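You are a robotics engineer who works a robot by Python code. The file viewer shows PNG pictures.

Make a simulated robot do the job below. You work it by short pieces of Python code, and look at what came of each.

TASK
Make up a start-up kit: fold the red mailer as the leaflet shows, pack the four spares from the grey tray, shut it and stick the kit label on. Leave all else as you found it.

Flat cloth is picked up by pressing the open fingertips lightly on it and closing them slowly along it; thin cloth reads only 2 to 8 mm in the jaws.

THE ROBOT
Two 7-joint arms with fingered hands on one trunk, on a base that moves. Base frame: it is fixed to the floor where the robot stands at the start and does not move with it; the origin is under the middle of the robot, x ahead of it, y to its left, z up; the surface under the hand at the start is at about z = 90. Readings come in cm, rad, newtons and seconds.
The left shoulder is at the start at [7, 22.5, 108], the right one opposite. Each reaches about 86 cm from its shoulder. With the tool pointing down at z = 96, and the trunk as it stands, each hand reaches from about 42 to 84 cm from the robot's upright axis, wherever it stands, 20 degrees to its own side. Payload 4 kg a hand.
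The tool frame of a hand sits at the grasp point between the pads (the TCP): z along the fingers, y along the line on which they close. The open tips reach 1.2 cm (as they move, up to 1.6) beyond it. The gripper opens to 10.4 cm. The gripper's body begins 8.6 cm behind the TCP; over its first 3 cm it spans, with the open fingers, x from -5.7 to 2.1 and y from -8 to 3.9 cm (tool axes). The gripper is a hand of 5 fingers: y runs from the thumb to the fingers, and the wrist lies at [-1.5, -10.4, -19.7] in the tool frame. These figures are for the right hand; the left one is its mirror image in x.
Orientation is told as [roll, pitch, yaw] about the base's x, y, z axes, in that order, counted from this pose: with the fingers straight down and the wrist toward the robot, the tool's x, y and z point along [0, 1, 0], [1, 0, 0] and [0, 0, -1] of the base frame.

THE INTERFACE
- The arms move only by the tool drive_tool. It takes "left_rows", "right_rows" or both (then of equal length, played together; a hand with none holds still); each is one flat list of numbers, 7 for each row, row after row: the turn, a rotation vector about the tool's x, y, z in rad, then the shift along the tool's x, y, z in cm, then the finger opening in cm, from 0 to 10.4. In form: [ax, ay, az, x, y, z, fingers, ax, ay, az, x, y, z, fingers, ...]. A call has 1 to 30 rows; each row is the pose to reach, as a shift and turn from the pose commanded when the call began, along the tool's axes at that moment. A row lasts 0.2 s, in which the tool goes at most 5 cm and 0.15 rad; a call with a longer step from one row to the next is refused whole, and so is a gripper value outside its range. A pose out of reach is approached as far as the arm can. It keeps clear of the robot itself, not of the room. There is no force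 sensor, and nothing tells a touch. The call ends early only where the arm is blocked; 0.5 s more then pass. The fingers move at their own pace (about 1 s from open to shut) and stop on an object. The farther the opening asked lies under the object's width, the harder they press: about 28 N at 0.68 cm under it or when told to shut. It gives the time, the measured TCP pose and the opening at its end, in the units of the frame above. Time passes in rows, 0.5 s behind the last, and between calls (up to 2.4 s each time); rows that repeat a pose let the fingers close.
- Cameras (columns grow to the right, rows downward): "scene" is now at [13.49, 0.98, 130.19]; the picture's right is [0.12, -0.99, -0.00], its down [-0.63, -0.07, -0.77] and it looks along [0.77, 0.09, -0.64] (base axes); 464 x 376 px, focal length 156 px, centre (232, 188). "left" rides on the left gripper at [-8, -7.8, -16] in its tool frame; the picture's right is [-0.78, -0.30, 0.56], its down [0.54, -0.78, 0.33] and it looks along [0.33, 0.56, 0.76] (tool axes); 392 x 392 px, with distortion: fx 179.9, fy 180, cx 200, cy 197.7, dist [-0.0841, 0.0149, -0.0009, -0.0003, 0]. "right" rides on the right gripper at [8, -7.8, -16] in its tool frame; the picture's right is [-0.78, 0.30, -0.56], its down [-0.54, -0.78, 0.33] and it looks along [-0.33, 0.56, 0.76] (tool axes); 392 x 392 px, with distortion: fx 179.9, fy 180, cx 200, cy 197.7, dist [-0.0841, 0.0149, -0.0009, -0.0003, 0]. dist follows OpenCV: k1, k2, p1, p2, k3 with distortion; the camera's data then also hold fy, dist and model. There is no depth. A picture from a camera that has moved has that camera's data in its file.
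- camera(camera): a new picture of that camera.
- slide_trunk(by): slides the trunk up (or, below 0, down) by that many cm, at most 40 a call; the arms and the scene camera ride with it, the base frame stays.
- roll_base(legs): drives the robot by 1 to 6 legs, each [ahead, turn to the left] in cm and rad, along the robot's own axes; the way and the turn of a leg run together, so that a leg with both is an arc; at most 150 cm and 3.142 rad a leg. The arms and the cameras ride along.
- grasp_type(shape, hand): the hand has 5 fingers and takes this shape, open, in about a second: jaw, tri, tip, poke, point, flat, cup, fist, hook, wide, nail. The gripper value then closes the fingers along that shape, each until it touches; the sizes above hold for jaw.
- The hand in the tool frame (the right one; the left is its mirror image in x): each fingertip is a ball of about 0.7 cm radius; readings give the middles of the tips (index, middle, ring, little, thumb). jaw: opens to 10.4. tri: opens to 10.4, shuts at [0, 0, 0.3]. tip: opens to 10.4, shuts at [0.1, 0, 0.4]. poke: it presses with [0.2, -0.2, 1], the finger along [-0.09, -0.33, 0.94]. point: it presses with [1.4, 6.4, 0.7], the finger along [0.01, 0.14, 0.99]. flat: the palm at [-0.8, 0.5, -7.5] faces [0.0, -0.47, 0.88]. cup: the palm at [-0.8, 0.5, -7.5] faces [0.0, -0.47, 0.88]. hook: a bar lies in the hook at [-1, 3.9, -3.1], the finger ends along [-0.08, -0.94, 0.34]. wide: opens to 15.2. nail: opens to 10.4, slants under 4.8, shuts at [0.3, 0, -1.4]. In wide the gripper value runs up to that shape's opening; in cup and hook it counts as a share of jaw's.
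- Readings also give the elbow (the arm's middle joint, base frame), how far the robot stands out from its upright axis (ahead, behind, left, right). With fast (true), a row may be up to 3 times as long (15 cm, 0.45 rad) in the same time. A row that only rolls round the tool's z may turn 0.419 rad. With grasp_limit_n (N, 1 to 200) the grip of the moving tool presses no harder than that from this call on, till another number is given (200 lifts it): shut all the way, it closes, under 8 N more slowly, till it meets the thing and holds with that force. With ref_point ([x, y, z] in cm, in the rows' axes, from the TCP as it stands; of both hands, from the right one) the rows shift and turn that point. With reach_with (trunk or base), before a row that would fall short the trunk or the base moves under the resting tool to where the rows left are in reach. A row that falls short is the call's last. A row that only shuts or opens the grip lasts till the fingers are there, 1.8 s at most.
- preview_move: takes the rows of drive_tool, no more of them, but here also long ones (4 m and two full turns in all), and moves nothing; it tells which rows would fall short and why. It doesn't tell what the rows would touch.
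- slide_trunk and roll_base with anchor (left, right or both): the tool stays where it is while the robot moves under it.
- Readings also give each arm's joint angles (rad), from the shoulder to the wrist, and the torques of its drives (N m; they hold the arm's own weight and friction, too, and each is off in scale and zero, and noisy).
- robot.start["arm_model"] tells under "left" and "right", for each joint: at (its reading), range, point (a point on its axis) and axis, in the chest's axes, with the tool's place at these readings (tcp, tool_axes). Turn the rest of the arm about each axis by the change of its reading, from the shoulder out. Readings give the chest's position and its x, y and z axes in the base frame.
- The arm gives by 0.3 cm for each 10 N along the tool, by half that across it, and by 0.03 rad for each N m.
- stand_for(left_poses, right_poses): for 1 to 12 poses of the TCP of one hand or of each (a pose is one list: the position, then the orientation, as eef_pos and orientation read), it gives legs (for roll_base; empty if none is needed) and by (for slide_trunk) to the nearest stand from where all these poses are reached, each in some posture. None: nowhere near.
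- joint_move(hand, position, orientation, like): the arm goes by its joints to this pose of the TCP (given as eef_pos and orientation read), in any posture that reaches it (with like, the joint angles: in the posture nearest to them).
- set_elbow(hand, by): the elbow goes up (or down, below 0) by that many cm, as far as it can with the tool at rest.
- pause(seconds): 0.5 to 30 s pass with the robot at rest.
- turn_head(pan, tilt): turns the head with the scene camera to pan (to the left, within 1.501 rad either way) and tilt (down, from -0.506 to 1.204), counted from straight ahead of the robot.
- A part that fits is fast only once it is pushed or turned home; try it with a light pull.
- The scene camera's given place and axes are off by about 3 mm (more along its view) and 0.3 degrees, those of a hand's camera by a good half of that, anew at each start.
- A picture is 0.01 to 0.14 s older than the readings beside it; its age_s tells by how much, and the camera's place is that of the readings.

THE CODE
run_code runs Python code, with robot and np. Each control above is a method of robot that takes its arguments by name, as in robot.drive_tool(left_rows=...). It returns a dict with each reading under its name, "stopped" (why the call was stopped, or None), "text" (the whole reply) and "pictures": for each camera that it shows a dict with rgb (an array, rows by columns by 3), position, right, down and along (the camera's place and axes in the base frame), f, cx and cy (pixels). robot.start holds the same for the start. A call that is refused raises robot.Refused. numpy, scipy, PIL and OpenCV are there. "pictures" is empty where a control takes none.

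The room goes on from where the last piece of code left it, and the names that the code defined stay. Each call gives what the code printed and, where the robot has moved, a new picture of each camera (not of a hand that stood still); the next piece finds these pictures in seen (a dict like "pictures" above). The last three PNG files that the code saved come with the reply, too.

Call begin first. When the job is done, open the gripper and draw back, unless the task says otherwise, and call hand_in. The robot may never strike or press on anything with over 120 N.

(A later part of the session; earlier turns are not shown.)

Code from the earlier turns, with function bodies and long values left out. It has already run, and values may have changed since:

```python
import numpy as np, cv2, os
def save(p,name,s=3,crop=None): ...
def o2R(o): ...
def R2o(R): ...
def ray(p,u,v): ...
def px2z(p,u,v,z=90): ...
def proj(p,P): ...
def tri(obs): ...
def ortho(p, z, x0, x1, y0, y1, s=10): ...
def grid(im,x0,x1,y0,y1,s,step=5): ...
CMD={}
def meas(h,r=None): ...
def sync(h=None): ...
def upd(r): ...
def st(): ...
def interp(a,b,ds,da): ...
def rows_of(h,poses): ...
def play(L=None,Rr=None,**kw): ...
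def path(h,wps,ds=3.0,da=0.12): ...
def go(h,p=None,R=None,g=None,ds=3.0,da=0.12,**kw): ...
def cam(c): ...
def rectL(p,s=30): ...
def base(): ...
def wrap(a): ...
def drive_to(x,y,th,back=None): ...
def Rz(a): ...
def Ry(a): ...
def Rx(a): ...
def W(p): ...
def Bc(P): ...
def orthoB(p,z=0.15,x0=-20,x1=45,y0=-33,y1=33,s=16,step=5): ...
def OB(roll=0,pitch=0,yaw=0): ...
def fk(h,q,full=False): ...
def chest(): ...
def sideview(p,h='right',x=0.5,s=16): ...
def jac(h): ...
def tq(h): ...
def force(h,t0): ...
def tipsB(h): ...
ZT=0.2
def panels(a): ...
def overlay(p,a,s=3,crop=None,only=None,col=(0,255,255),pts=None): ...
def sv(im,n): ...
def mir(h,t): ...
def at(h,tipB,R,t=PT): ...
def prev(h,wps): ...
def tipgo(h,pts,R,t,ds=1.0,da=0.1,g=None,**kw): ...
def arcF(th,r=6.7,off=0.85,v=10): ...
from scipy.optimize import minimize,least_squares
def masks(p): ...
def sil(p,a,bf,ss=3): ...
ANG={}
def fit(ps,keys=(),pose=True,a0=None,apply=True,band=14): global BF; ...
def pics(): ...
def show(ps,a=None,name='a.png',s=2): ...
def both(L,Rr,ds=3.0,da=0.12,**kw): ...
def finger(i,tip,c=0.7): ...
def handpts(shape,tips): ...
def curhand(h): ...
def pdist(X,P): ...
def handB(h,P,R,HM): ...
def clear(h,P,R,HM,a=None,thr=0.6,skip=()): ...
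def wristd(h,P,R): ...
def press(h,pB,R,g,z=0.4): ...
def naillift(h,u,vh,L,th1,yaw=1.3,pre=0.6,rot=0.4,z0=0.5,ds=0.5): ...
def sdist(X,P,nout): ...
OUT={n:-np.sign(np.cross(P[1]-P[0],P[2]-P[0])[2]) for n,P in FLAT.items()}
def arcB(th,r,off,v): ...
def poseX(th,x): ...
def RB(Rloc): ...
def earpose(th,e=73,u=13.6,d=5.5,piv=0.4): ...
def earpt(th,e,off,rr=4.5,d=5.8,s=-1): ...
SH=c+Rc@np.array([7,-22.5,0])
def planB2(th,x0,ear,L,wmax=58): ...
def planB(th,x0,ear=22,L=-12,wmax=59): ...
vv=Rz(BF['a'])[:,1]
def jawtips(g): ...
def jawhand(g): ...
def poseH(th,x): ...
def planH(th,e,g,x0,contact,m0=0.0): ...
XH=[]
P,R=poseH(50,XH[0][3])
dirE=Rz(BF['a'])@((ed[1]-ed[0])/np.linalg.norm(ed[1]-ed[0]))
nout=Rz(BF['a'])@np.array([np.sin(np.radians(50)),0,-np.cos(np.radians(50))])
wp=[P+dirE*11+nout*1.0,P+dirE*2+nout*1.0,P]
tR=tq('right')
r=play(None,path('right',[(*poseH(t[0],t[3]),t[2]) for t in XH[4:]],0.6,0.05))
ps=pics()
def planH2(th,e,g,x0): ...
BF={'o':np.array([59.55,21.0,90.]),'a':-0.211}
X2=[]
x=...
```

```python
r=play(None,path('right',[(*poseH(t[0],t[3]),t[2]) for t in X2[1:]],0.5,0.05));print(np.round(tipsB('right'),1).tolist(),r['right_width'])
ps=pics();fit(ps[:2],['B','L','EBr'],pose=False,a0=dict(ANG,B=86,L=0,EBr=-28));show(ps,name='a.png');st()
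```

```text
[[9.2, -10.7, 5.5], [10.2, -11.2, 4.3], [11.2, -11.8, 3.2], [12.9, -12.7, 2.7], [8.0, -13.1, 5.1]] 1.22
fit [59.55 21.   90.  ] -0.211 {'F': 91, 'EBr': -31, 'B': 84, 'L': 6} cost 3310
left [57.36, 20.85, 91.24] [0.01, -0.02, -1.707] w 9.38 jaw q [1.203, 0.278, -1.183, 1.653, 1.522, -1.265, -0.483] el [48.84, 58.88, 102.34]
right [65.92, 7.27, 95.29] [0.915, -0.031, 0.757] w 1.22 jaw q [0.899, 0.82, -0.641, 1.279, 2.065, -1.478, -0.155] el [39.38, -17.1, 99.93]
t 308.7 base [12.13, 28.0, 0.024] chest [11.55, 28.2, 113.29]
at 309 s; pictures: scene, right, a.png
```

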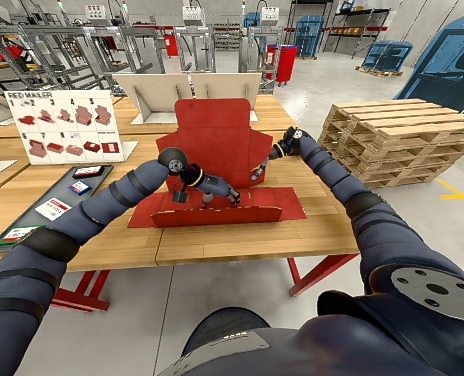

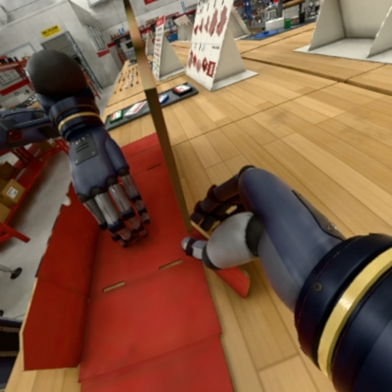

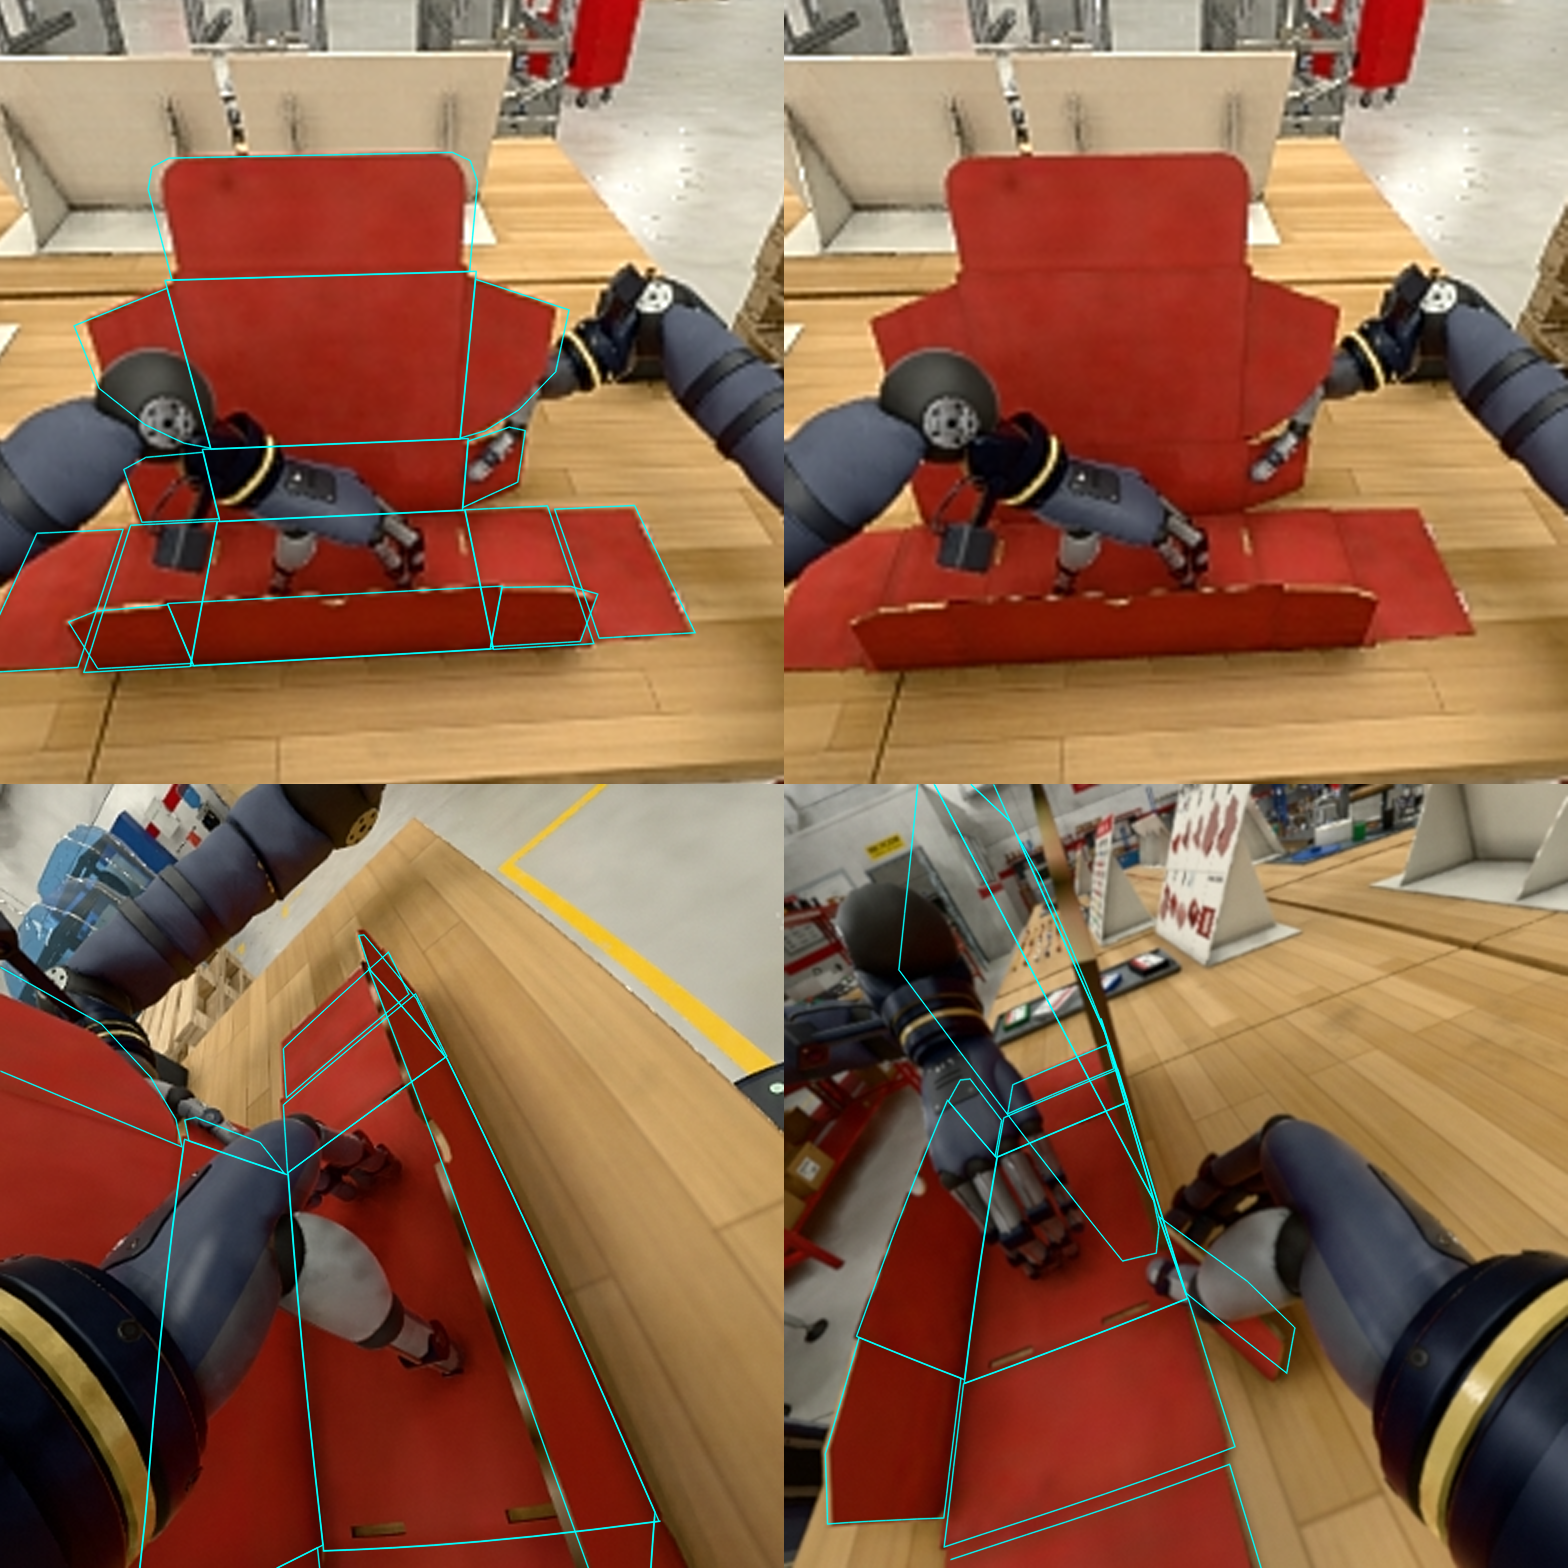

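```python
r=play(None,path('right',[(*poseH(t[0],t[3]),t[2]) for t in [X2[1],XH[5],XH[4],XH[2]]],0.7,0.07))
ps=pics();fit(ps[:2],['B','EBr'],pose=False,a0=dict(ANG,B=78,L=-1,EBr=0));show(ps,name='a.png')
r=play(None,path('right',[(*poseH(t[0],t[3]),t[2]) for t in [XH[1],XH[0]]],0.7,0.07))
P,R=CMD['right'][:2]
r=play(None,path('right',[(P+nout*1.0-vv*1,),(P+nout*1.0-vv*12+[0,0,1],),(P-vv*16+[0,0,6],)],1.2))
ps=pics();fit(ps,['B','EBr'],pose=False,a0=dict(ANG,B=50,L=-3,EBr=0));show(ps,name='b.png')
```

```text
fit [59.55 21.   90.  ] -0.211 {'F': 91, 'EBr': 16, 'B': 76, 'L': -1} cost 4378
fit [59.55 21.   90.  ] -0.211 {'F': 91, 'EBr': 8, 'B': 56, 'L': -3} cost 5187
at 319 s; pictures: scene, right, a.png, b.png
```

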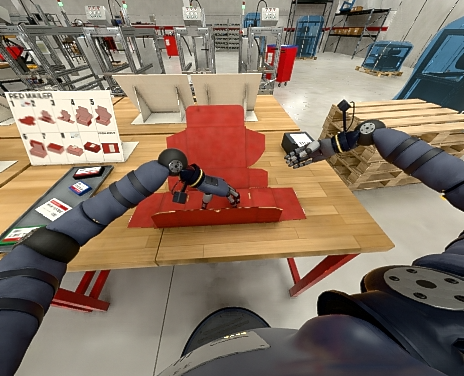

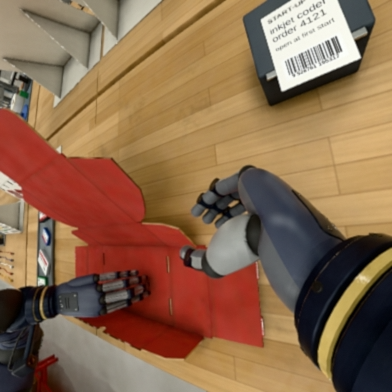

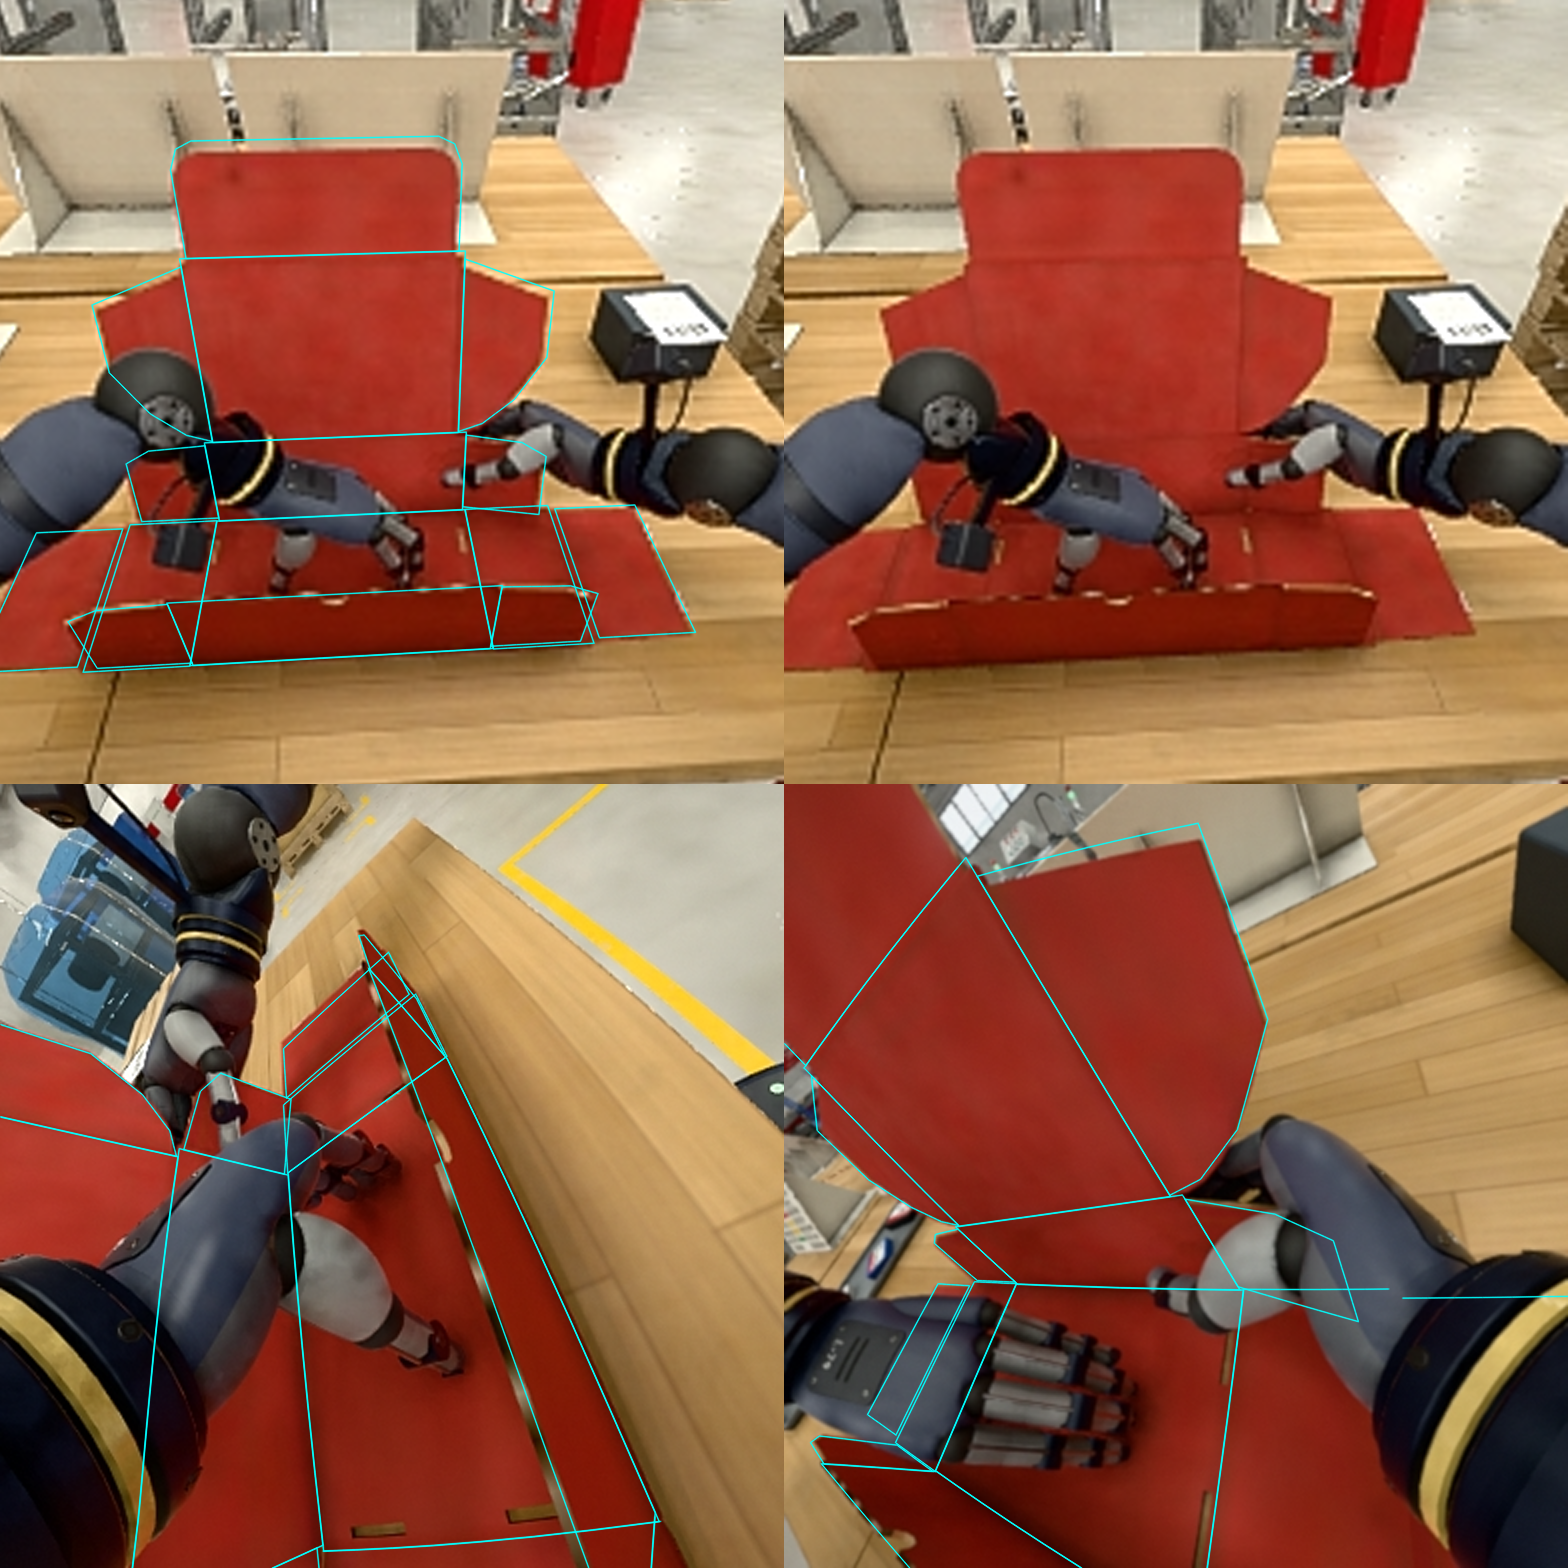

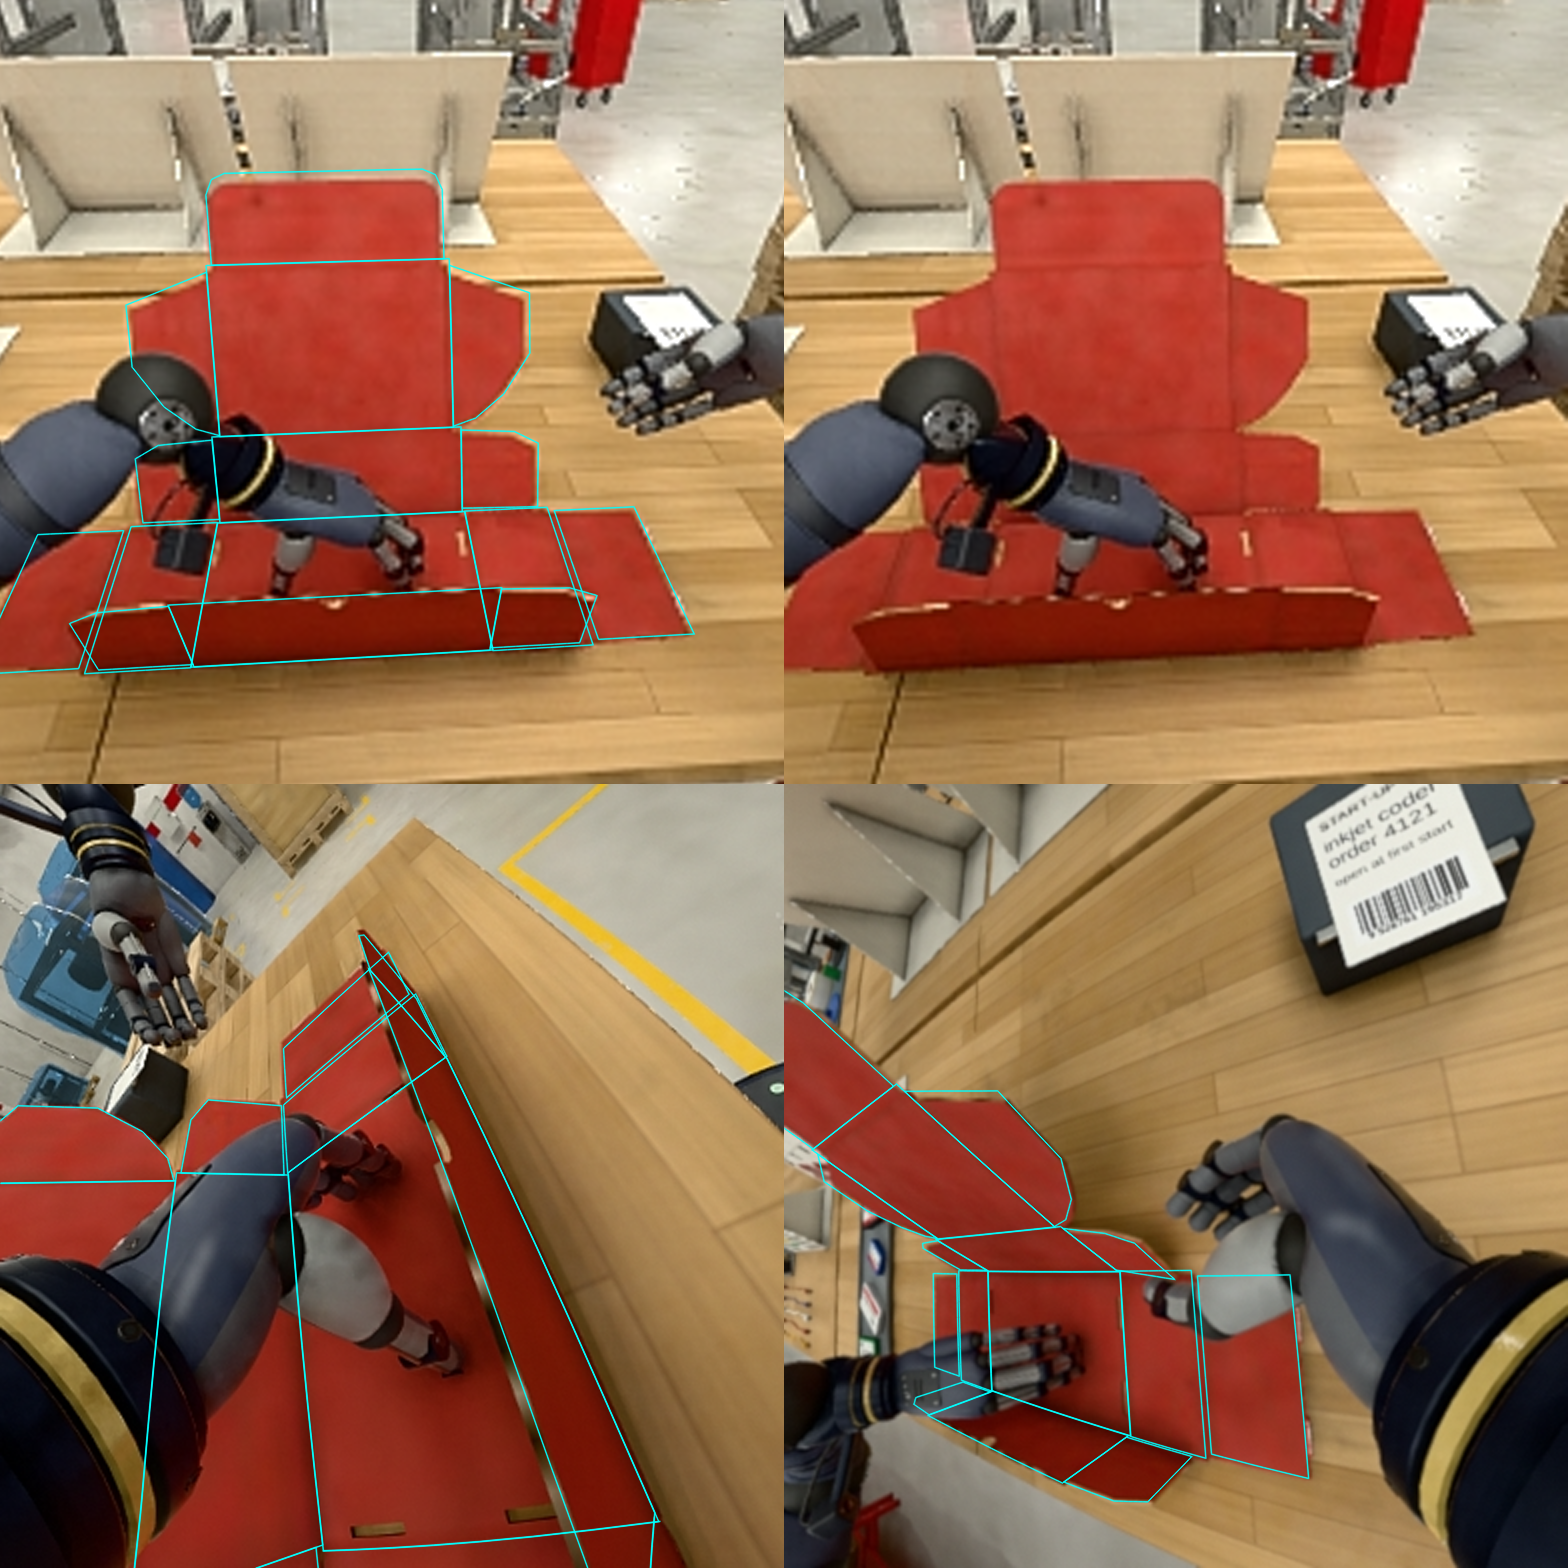

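```python
ANG.update(EBr=10,B=56,L=-3)
def planH3(th,e,L,g,x0,m0=0):
    a=dict(ANG,B=th,L=L,EBr=e);Pn=panels(a);HM=jawhand(g);nm=np.array(HM[0])
    fing=np.array([n[:3] in('idx','mid','rin','lit') for n in nm]);thb=np.array([n[:2]=='th' for n in nm]);oth=~(fing|thb);idx=np.array([n=='idxD' for n in nm])
    def cost(x):
        P,R=poseH(th,x);X=handB('right',P,R,HM);c=0;rr=HM[2]+0.08
        dB=sdist(X,Pn['B'],OUT['B'])-rr;dE=sdist(X[fing],Pn['EBr'],OUT['EBr'])-rr[fing]
        tB=sdist(X[thb],Pn['B'],-OUT['B'])-rr[thb];tE=sdist(X[thb],Pn['EBr'],-OUT['EBr'])-rr[thb]
        c+=30*(dB[idx].min()-m0)**2+30*min(0,dB[fing].min()-m0)**2+30*min(0,dE.min()-0.2)**2+30*min(0,tB.min()-0.1)**2+30*min(0,tE.min()-0.1)**2
        c+=30*min(0,(pdist(X[oth],Pn['EBr'])-rr[oth]).min()-0.3)**2
        for n in('L','Wr','EFr'): c+=20*min(0,(pdist(X,Pn[n])-rr).min()-0.4)**2
        c+=30*max(0,0.8-(X[:,2]-HM[2]).min())**2
        tp=Bc(P+jawtips(g)[0]@R.T);c+=8*max(0,-10.6-tp[1])**2;rt=(Ry(np.radians(th))@(tp-[8.05,0,ZT]))[0];c+=1*(rt-7)**2
        c+=3*np.sum((x[:3]-x0[:3])**2)
        return c
    o=minimize(cost,x0,method='Powell',options=dict(xtol=1e-2,ftol=1e-4));o=minimize(cost,o.x,method='Nelder-Mead',options=dict(maxfev=600,xatol=1e-2,fatol=1e-2));P,R=poseH(th,o.x)
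    print(th,np.round(o.x,2),round(o.fun,2),wristd('right',P,R),clear('right',P,R,HM,a,thr=0.5),np.round(Bc(P+jawtips(g)[[0,4]]@R.T),1).tolist());return o.x
x=np.array([-0.4,-0.08,0.2,6,-11,-0.5]);X3=[]
for th,e,L,m0 in [(56,10,-3,0.4),(75,10,-1,0),(95,10,0,0),(110,6,0,0),(125,4,-12,0),(140,3,-25,0)]:
    x=planH3(th,e,L,2.4,x.copy(),m0);X3.append((th,e,2.4,x.copy()))
prev('right',[poseH(t[0],t[3]) for t in X3])
```

```text
56 [ -0.46  -0.07   0.16   6.63 -10.35  -0.49] 0.02 46.6 B/idxD:0.4 [[13.0, -9.4, 5.4], [9.7, -10.5, 6.9]]
75 [ -0.46  -0.07   0.16   6.6  -10.96  -0.89] 0.0 41.4 B/idxD:-0 B/midD:0.3 B/ringD:0.5 EBr/ringD:0.5 [[10.6, -10.0, 6.8], [7.0, -11.1, 7.1]]
95 [ -0.46  -0.07   0.16   6.6  -11.2   -0.89] 0.0 37.2 B/idxD:-0 B/midD:0.3 B/ringD:0.5 EBr/ringD:0.5 [[8.2, -10.3, 7.2], [4.7, -11.3, 6.4]]
110 [ -0.46  -0.07   0.16   6.6  -11.13  -0.89] 0.0 35.4 B/idxD:0 B/midD:0.3 B/ringD:0.5 EBr/ringD:0.5 [[6.4, -10.2, 7.0], [3.2, -11.2, 5.3]]
125 [ -0.46  -0.07   0.16   6.6  -10.94  -0.89] 0.0 34.9 B/idxD:0 B/midD:0.3 B/ringD:0.5 EBr/ringD:0.5 [[4.7, -10.0, 6.4], [2.1, -11.1, 3.9]]
140 [-2.01 -0.03  0.07  7.84 -3.19 -1.02] 41.35 34.6 F/palm:-1.2 L/ringP:-0.9 L/midP:-0.9 L/idxP:-0.9 L/litM:-0.8 L/palm:-0.8 L/litP:-0.8 [[3.0, -2.7, 5.4], [0.3, -3.4, 2.9]]
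right hand would fall short: row 6 (row 6: joint 4, 5 at its end (1 is at the shoulder); short by 4.8 cm and 0.995 rad; another posture of the arm reaches the last pose; with reach_with the robot looks for a place from which the rows are in reach)
right fingertips at the last pose, as now bent (base frame): [[62.3, 17.8, 95.8], [61.5, 16.4, 96.4], [60.6, 15.1, 97.1], [59.2, 14.6, 98.5], [58.7, 17.8, 92.4]]
at 319 s; pictures: scene
```

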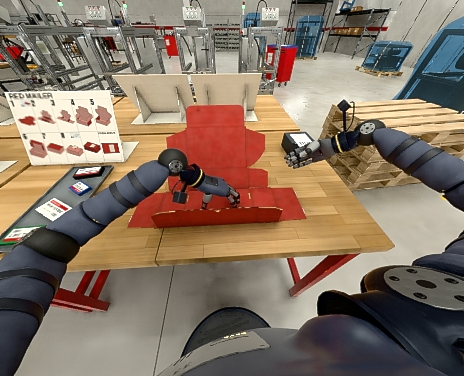

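```python
X3=X3[:4]
for th,e,L,x in [(120,4,-8,[-0.48,-0.08,0.3,6.6,-11,-0.7]),(130,3,-15,[-0.5,-0.08,0.42,6.6,-11,-0.6]),(140,3,-25,[-0.52,-0.08,0.55,6.6,-11,-0.4])]:
    x=np.array(x)
    for it in range(3):
        P,R=poseH(th,x);tp=Bc(P+jawtips(2.4)[0]@R.T);loc=Ry(np.radians(th))@(tp-[8.05,0,ZT]);x[5]-=(-loc[2]-0.8);x[3]+=7-loc[0];x[4]+=-9.8-loc[1]
    P,R=poseH(th,x);X3.append((th,e,2.4,x))
    print(th,np.round(x,2),wristd('right',P,R),clear('right',P,R,jawhand(2.4),dict(ANG,B=th,L=L,EBr=e),thr=1.0),np.round(Bc(P+jawtips(2.4)[[0,4]]@R.T),1).tolist(),np.round(Bc(P+R@[-1.5,-10.4,-19.7]),1))
prev('right',[poseH(t[0],t[3]) for t in X3])
```

```text
120 [ -0.48  -0.08   0.3    6.65 -10.94  -0.74] 36.1 B/idxD:0 B/midD:0.4 B/ringD:0.7 EBr/ringD:0.7 Wr/palm:0.8 L/idxD:0.9 EBr/thP:1 [[5.2, -9.8, 6.7], [2.5, -11.3, 4.6]] [ -3.7 -31.4  10.1]
130 [ -0.5   -0.08   0.42   6.73 -11.12  -0.61] 36.2 B/idxD:0 B/midD:0.5 EBr/thP:0.7 Wr/thP:0.7 B/ringD:0.8 EBr/thM:0.8 Wr/palm:0.8 [[4.2, -9.8, 6.1], [1.9, -11.7, 3.8]] [ -3.6 -31.7  10.2]
140 [ -0.52  -0.08   0.55   6.8  -11.29  -0.44] 35.8 B/idxD:0 Wr/thP:0.1 EBr/thM:0.3 Wr/palm:0.4 B/midD:0.5 EBr/thP:0.5 EBr/thD:0.6 [[3.2, -9.8, 5.3], [1.5, -12.1, 2.9]] [ -3.8 -31.7  10.7]
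every row is in reach
right fingertips at the last pose, as now bent (base frame): [[61.0, 11.1, 95.7], [62.2, 10.1, 95.0], [63.3, 8.9, 94.5], [64.2, 7.1, 95.0], [58.0, 8.8, 92.5]]
at 319 s; pictures: scene
```

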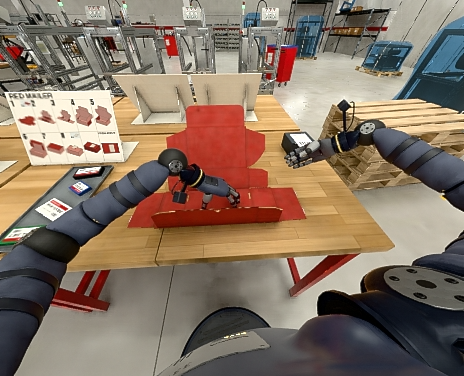

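```python
r=go('left',W([-2,0,12]),ds=2);r=upd(robot.grasp_type(shape='tip',hand='left'))
RL=RB(Ry(-0.35))@OB(0,0,-1.57)
r=go('left',W([-3.5,-1,12]),RL,g=9.5);r=go('left',W([-2.5,-1,2.2]),ds=1.5);tL=tq('left')
r=go('left',W([-2.5,-1,-0.2]),ds=0.6);print(np.round(force('left',tL),1),np.round(tipsB('left'),1).tolist())
P,R=poseH(56,X3[0][3]);nout=Rz(BF['a'])@np.array([np.sin(np.radians(56)),0,-np.cos(np.radians(56))])
wp=[P-vv*12+nout*0.0+[0,0,0.5],P-vv*6+nout*0.1,P]
for w in wp+[P-vv*9,P-vv*3]: print(clear('right',w,R,jawhand(3.4),thr=0.6))
r=go('right',wp[0]+[0,0,2],R,g=3.4)
r=play(None,path('right',[(w,) for w in wp],1.0));print(np.round(tipsB('right'),1).tolist())
ps=pics();fit(ps,['B'],a0=dict(ANG));show(ps,name='a.png');st()
```

```text
left err [-0.37  0.05  1.26] 0.015
[-2.9  2.3 21.1] [[-2.5, -6.4, 0.8], [-3.8, -0.5, 5.8], [-2.5, -0.2, 7.2], [-1.7, -0.2, 8.1], [-2.5, 4.7, 1.0]]

table/litM:0.5 table/litD:0.5
Wr/palm:0.6 table/litM:0.6 table/litD:0.6
table/litM:0.6 table/litD:0.6
table/litM:0.6 table/litD:0.6
[[13.3, -9.1, 5.2], [12.7, -9.8, 3.8], [12.1, -10.8, 2.6], [12.1, -12.6, 1.7], [9.1, -10.2, 7.3]]
fit [58.75 21.4  90.  ] -0.233 {'F': 91, 'EBr': 10, 'B': 54, 'L': -3} cost 6420
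left [56.69, 20.6, 91.18] [0.365, -0.008, -1.787] w 9.19 tip q [1.178, 0.358, -1.237, 1.918, 1.216, -1.131, -0.475] el [47.57, 61.31, 101.72]
right [68.43, 8.82, 96.07] [1.221, 0.548, 0.0] w 3.32 jaw q [0.857, 1.075, -0.824, 1.644, 1.951, -0.93, 1.007] el [33.93, -22.19, 103.18]
t 331.1 base [12.13, 28.0, 0.024] chest [11.64, 28.07, 113.09]
at 331 s; pictures: scene, right, left, a.png
```

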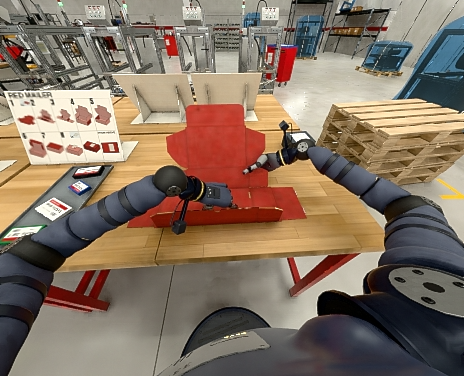

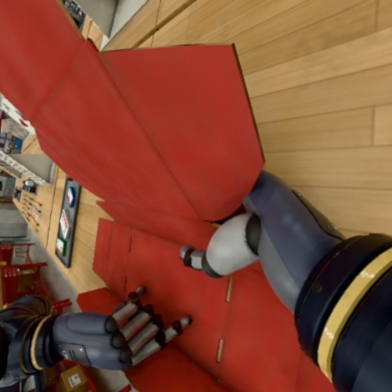

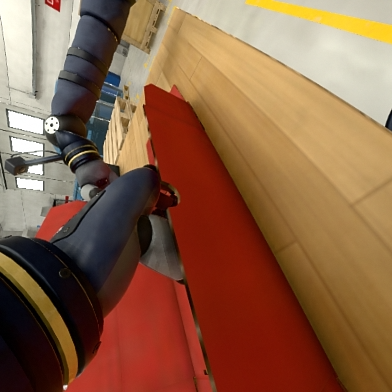

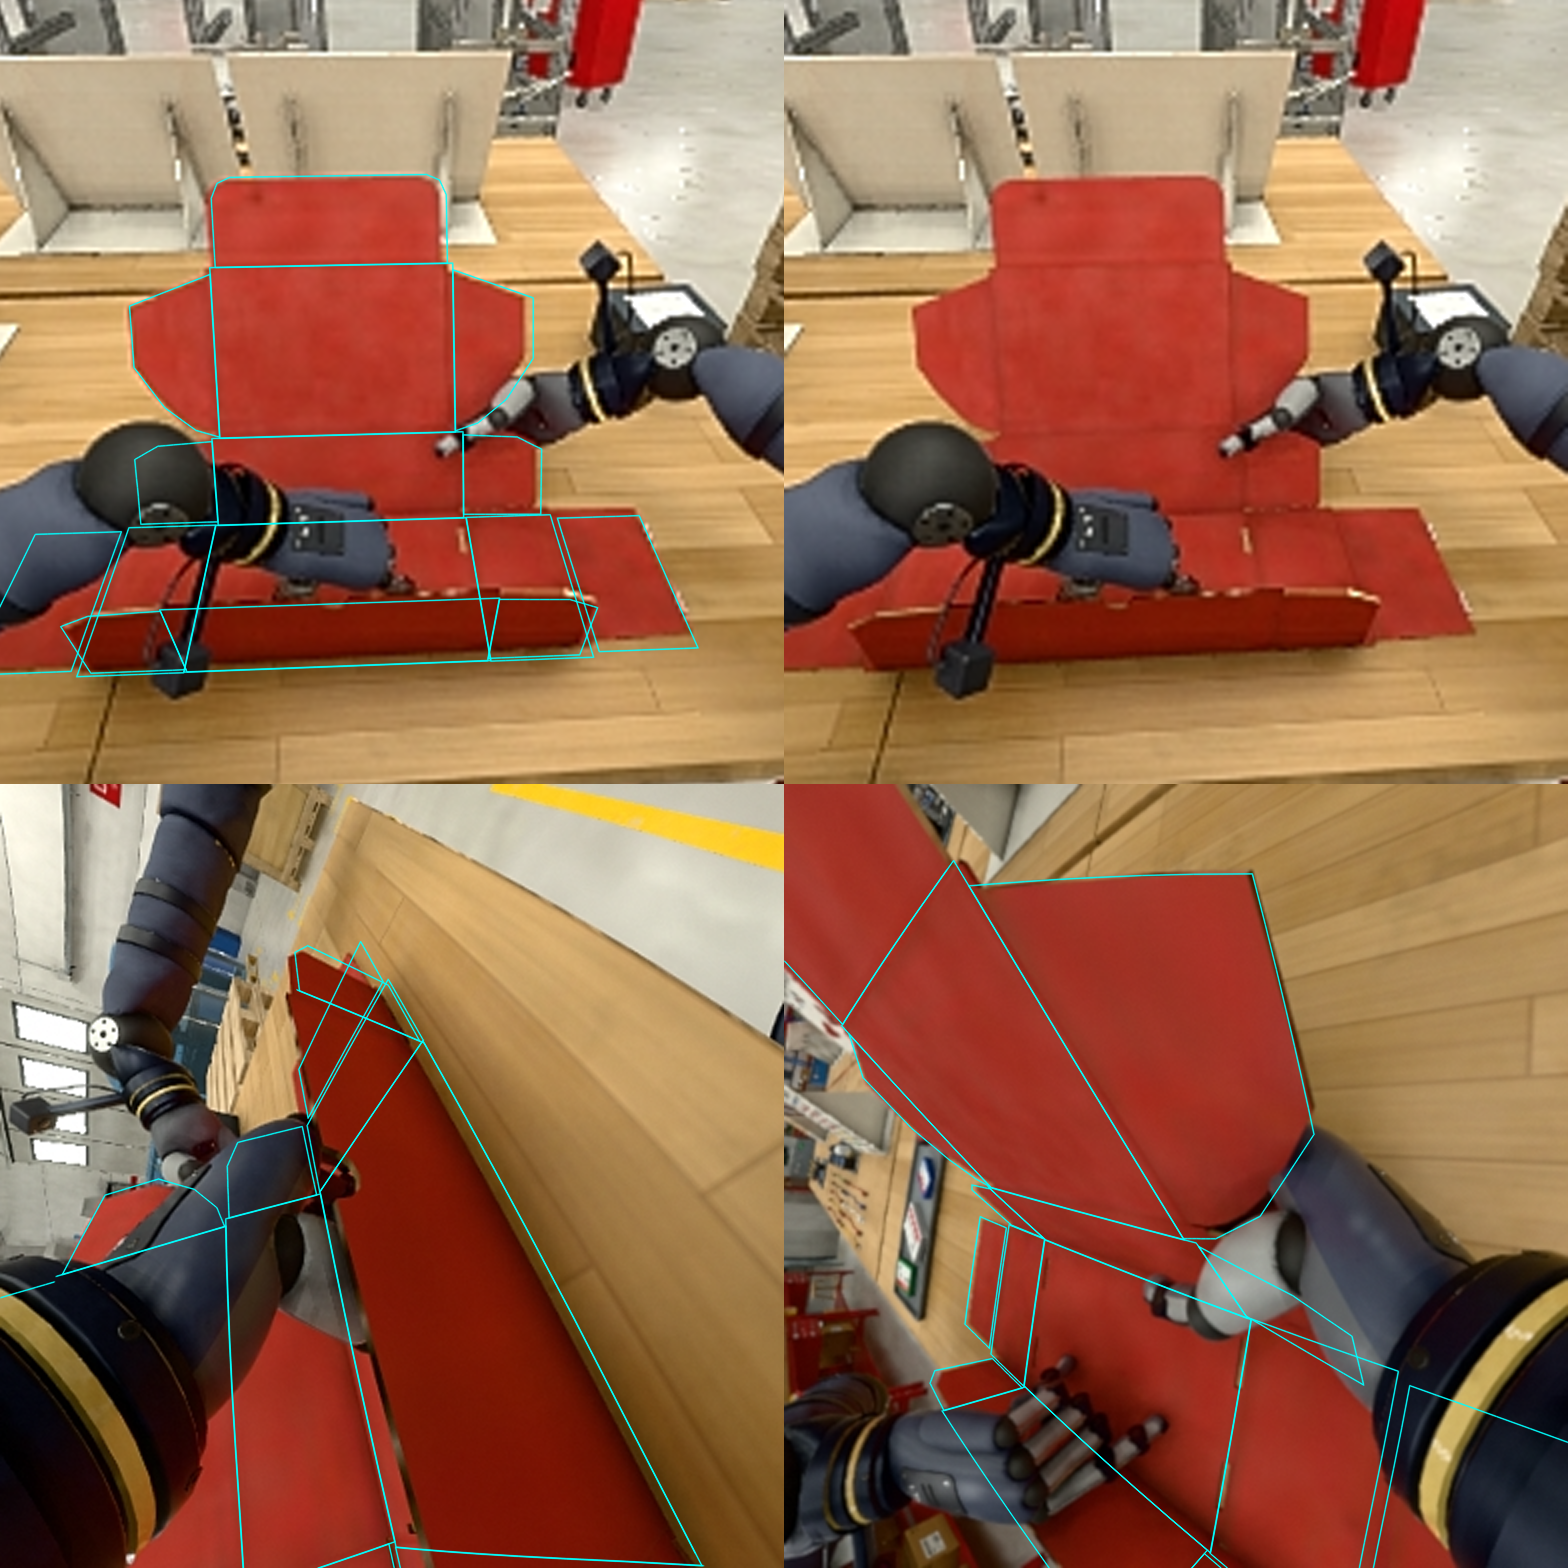

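```python
BF={'o':np.array([59.55,21.0,90.]),'a':-0.211}
r=play(None,path('right',[(*poseH(t[0],t[3]),t[2]) for t in X3[1:5]],0.6,0.05));print(np.round(tipsB('right'),1).tolist(),r['right_elbow'])
ps=pics();fit(ps[:1],['B','L'],pose=False,a0=dict(ANG,B=116,L=0,EBr=6));show(ps,name='a.png')
```

```text
[[5.4, -9.8, 7.0], [6.3, -10.7, 5.7], [7.3, -11.8, 4.9], [8.4, -13.3, 4.5], [2.6, -11.5, 4.6]] [22.23, -24.21, 100.16]
fit [59.55 21.   90.  ] -0.211 {'F': 91, 'EBr': 6, 'B': 125} cost 275
at 337 s; pictures: scene, right, a.png
```

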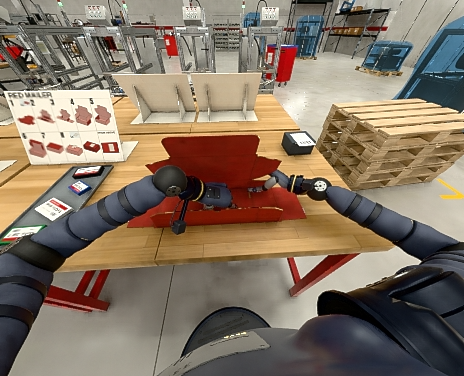

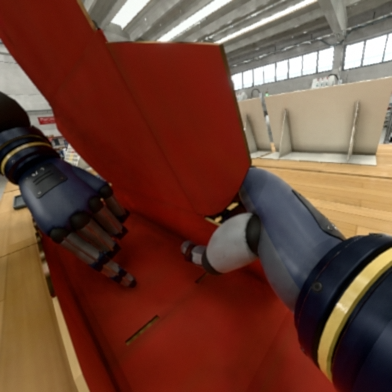

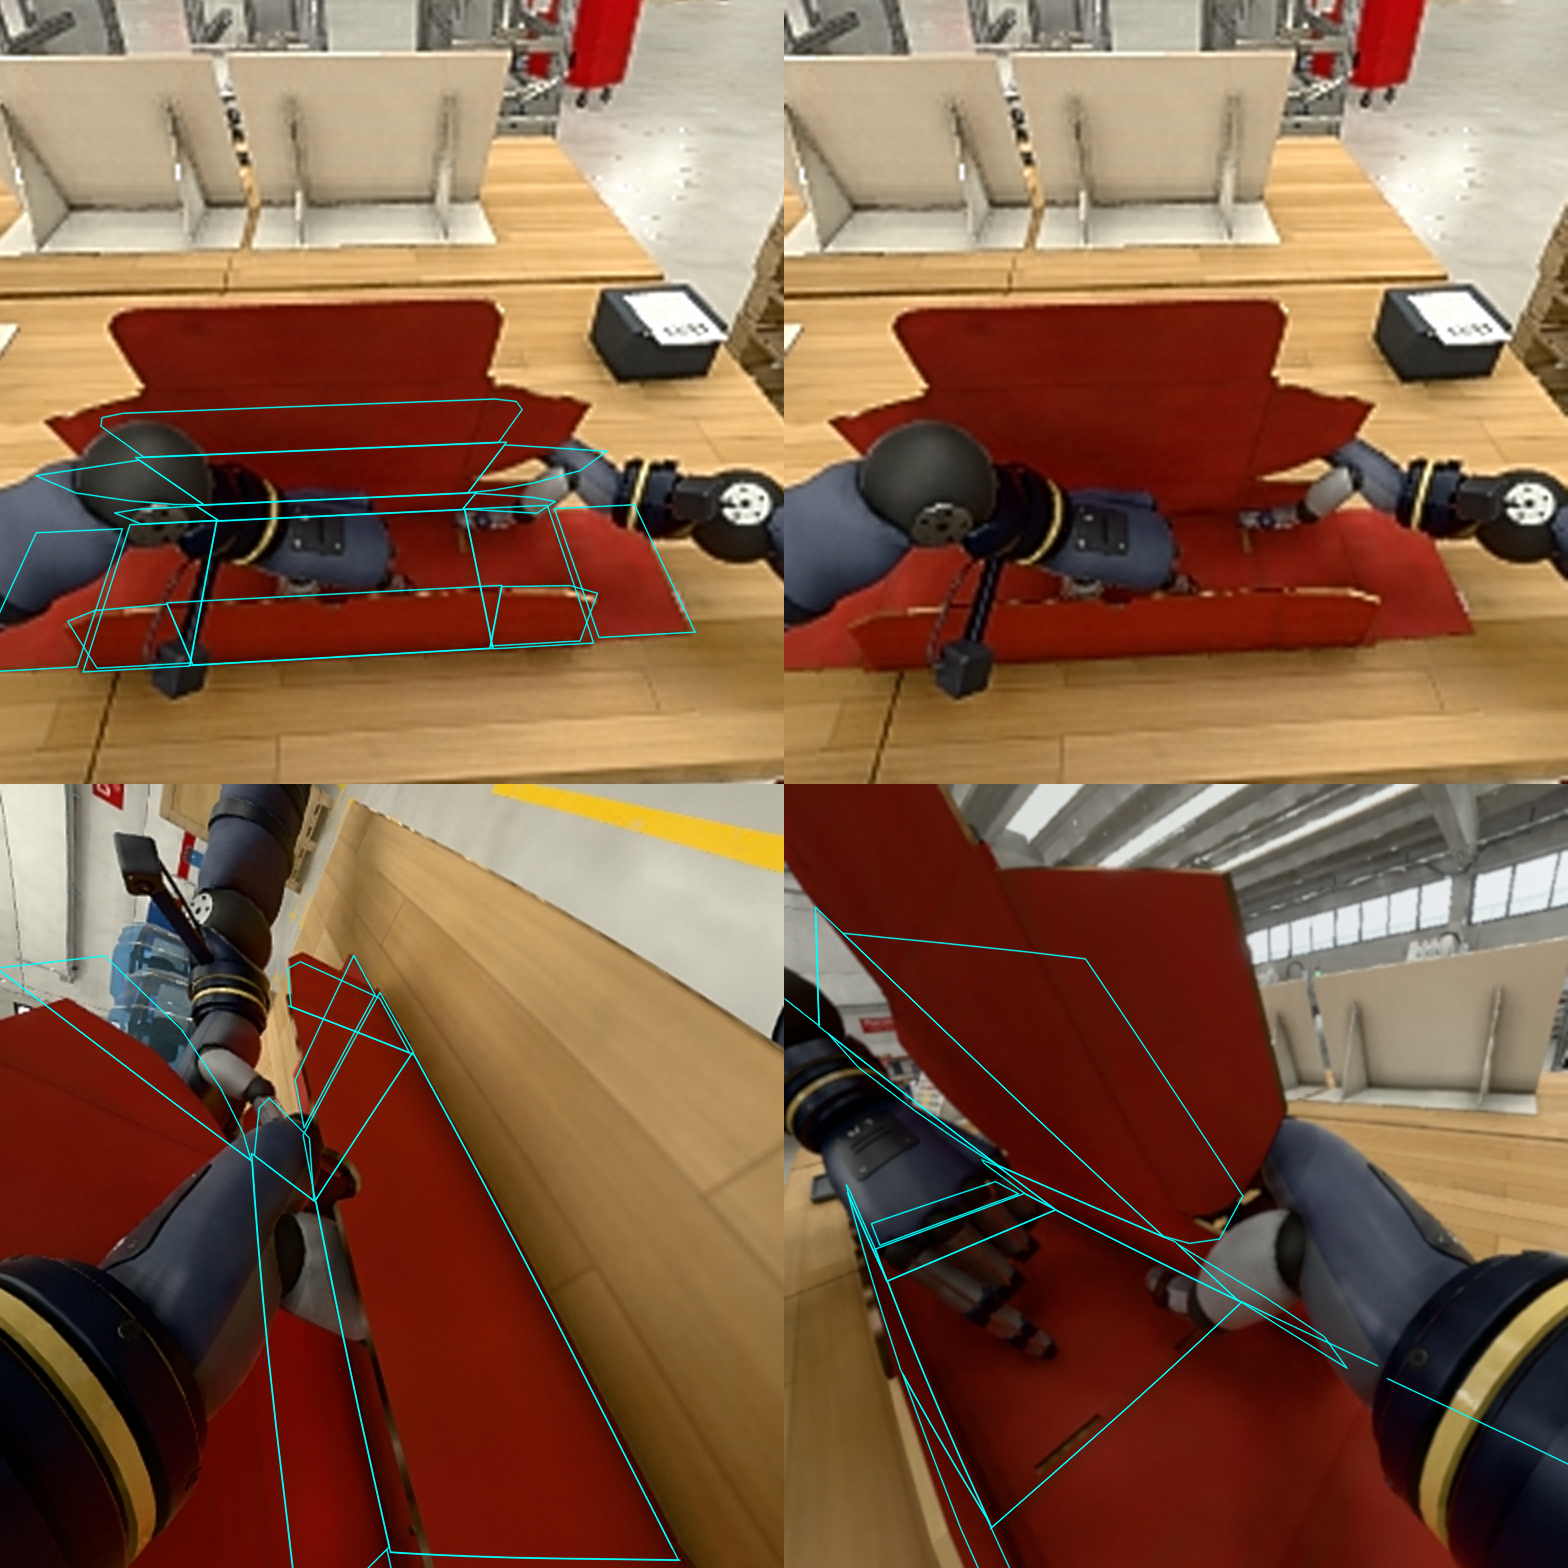

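```python
def wallang(h='right'):
    t=tipsB(h)[0];d=np.array([t[0]-8.05,t[2]-ZT]);return np.degrees(np.arctan2(d[1],d[0])+np.arcsin(0.85/np.linalg.norm(d)))
r=play(None,path('right',[(*poseH(130,X3[5][3]),2.4),(*poseH(137,(X3[5][3]*0.3+X3[6][3]*0.7)),2.4)],0.5,0.04));print(wallang(),np.round(tipsB('right'),1).tolist(),r['right_elbow'])
if wallang()<134.5:
    r=play(None,path('right',[(*poseH(137+136-wallang(),X3[6][3]),2.4)],0.5,0.04));print(wallang())
ps=pics();show(ps,dict(ANG,B=134,L=-20,EBr=3),name='a.png')
r=play(None,path('right',[(*poseH(t[0],t[3]),t[2]) for t in [X3[5],X3[4],X3[3],X3[2]]]+[(*poseH(80,X3[2][3]),3.0)],0.7,0.06));print(wallang())
ps=pics();fit(ps,['B','L'],pose=False,a0=dict(ANG,B=88,L=-3,EBr=6));show(ps,name='b.png')
```

```text
132.2101942201471 [[3.8, -9.7, 6.1], [5.0, -10.6, 5.2], [6.2, -11.6, 4.8], [7.6, -13.0, 5.0], [1.8, -12.0, 3.4]] [21.97, -23.54, 98.34]
136.5725802023581
77.6738852054069
fit [59.55 21.   90.  ] -0.211 {'F': 91, 'EBr': 6, 'B': 95, 'L': 2} cost 5159
at 345 s; pictures: scene, right, left, a.png, b.png
```

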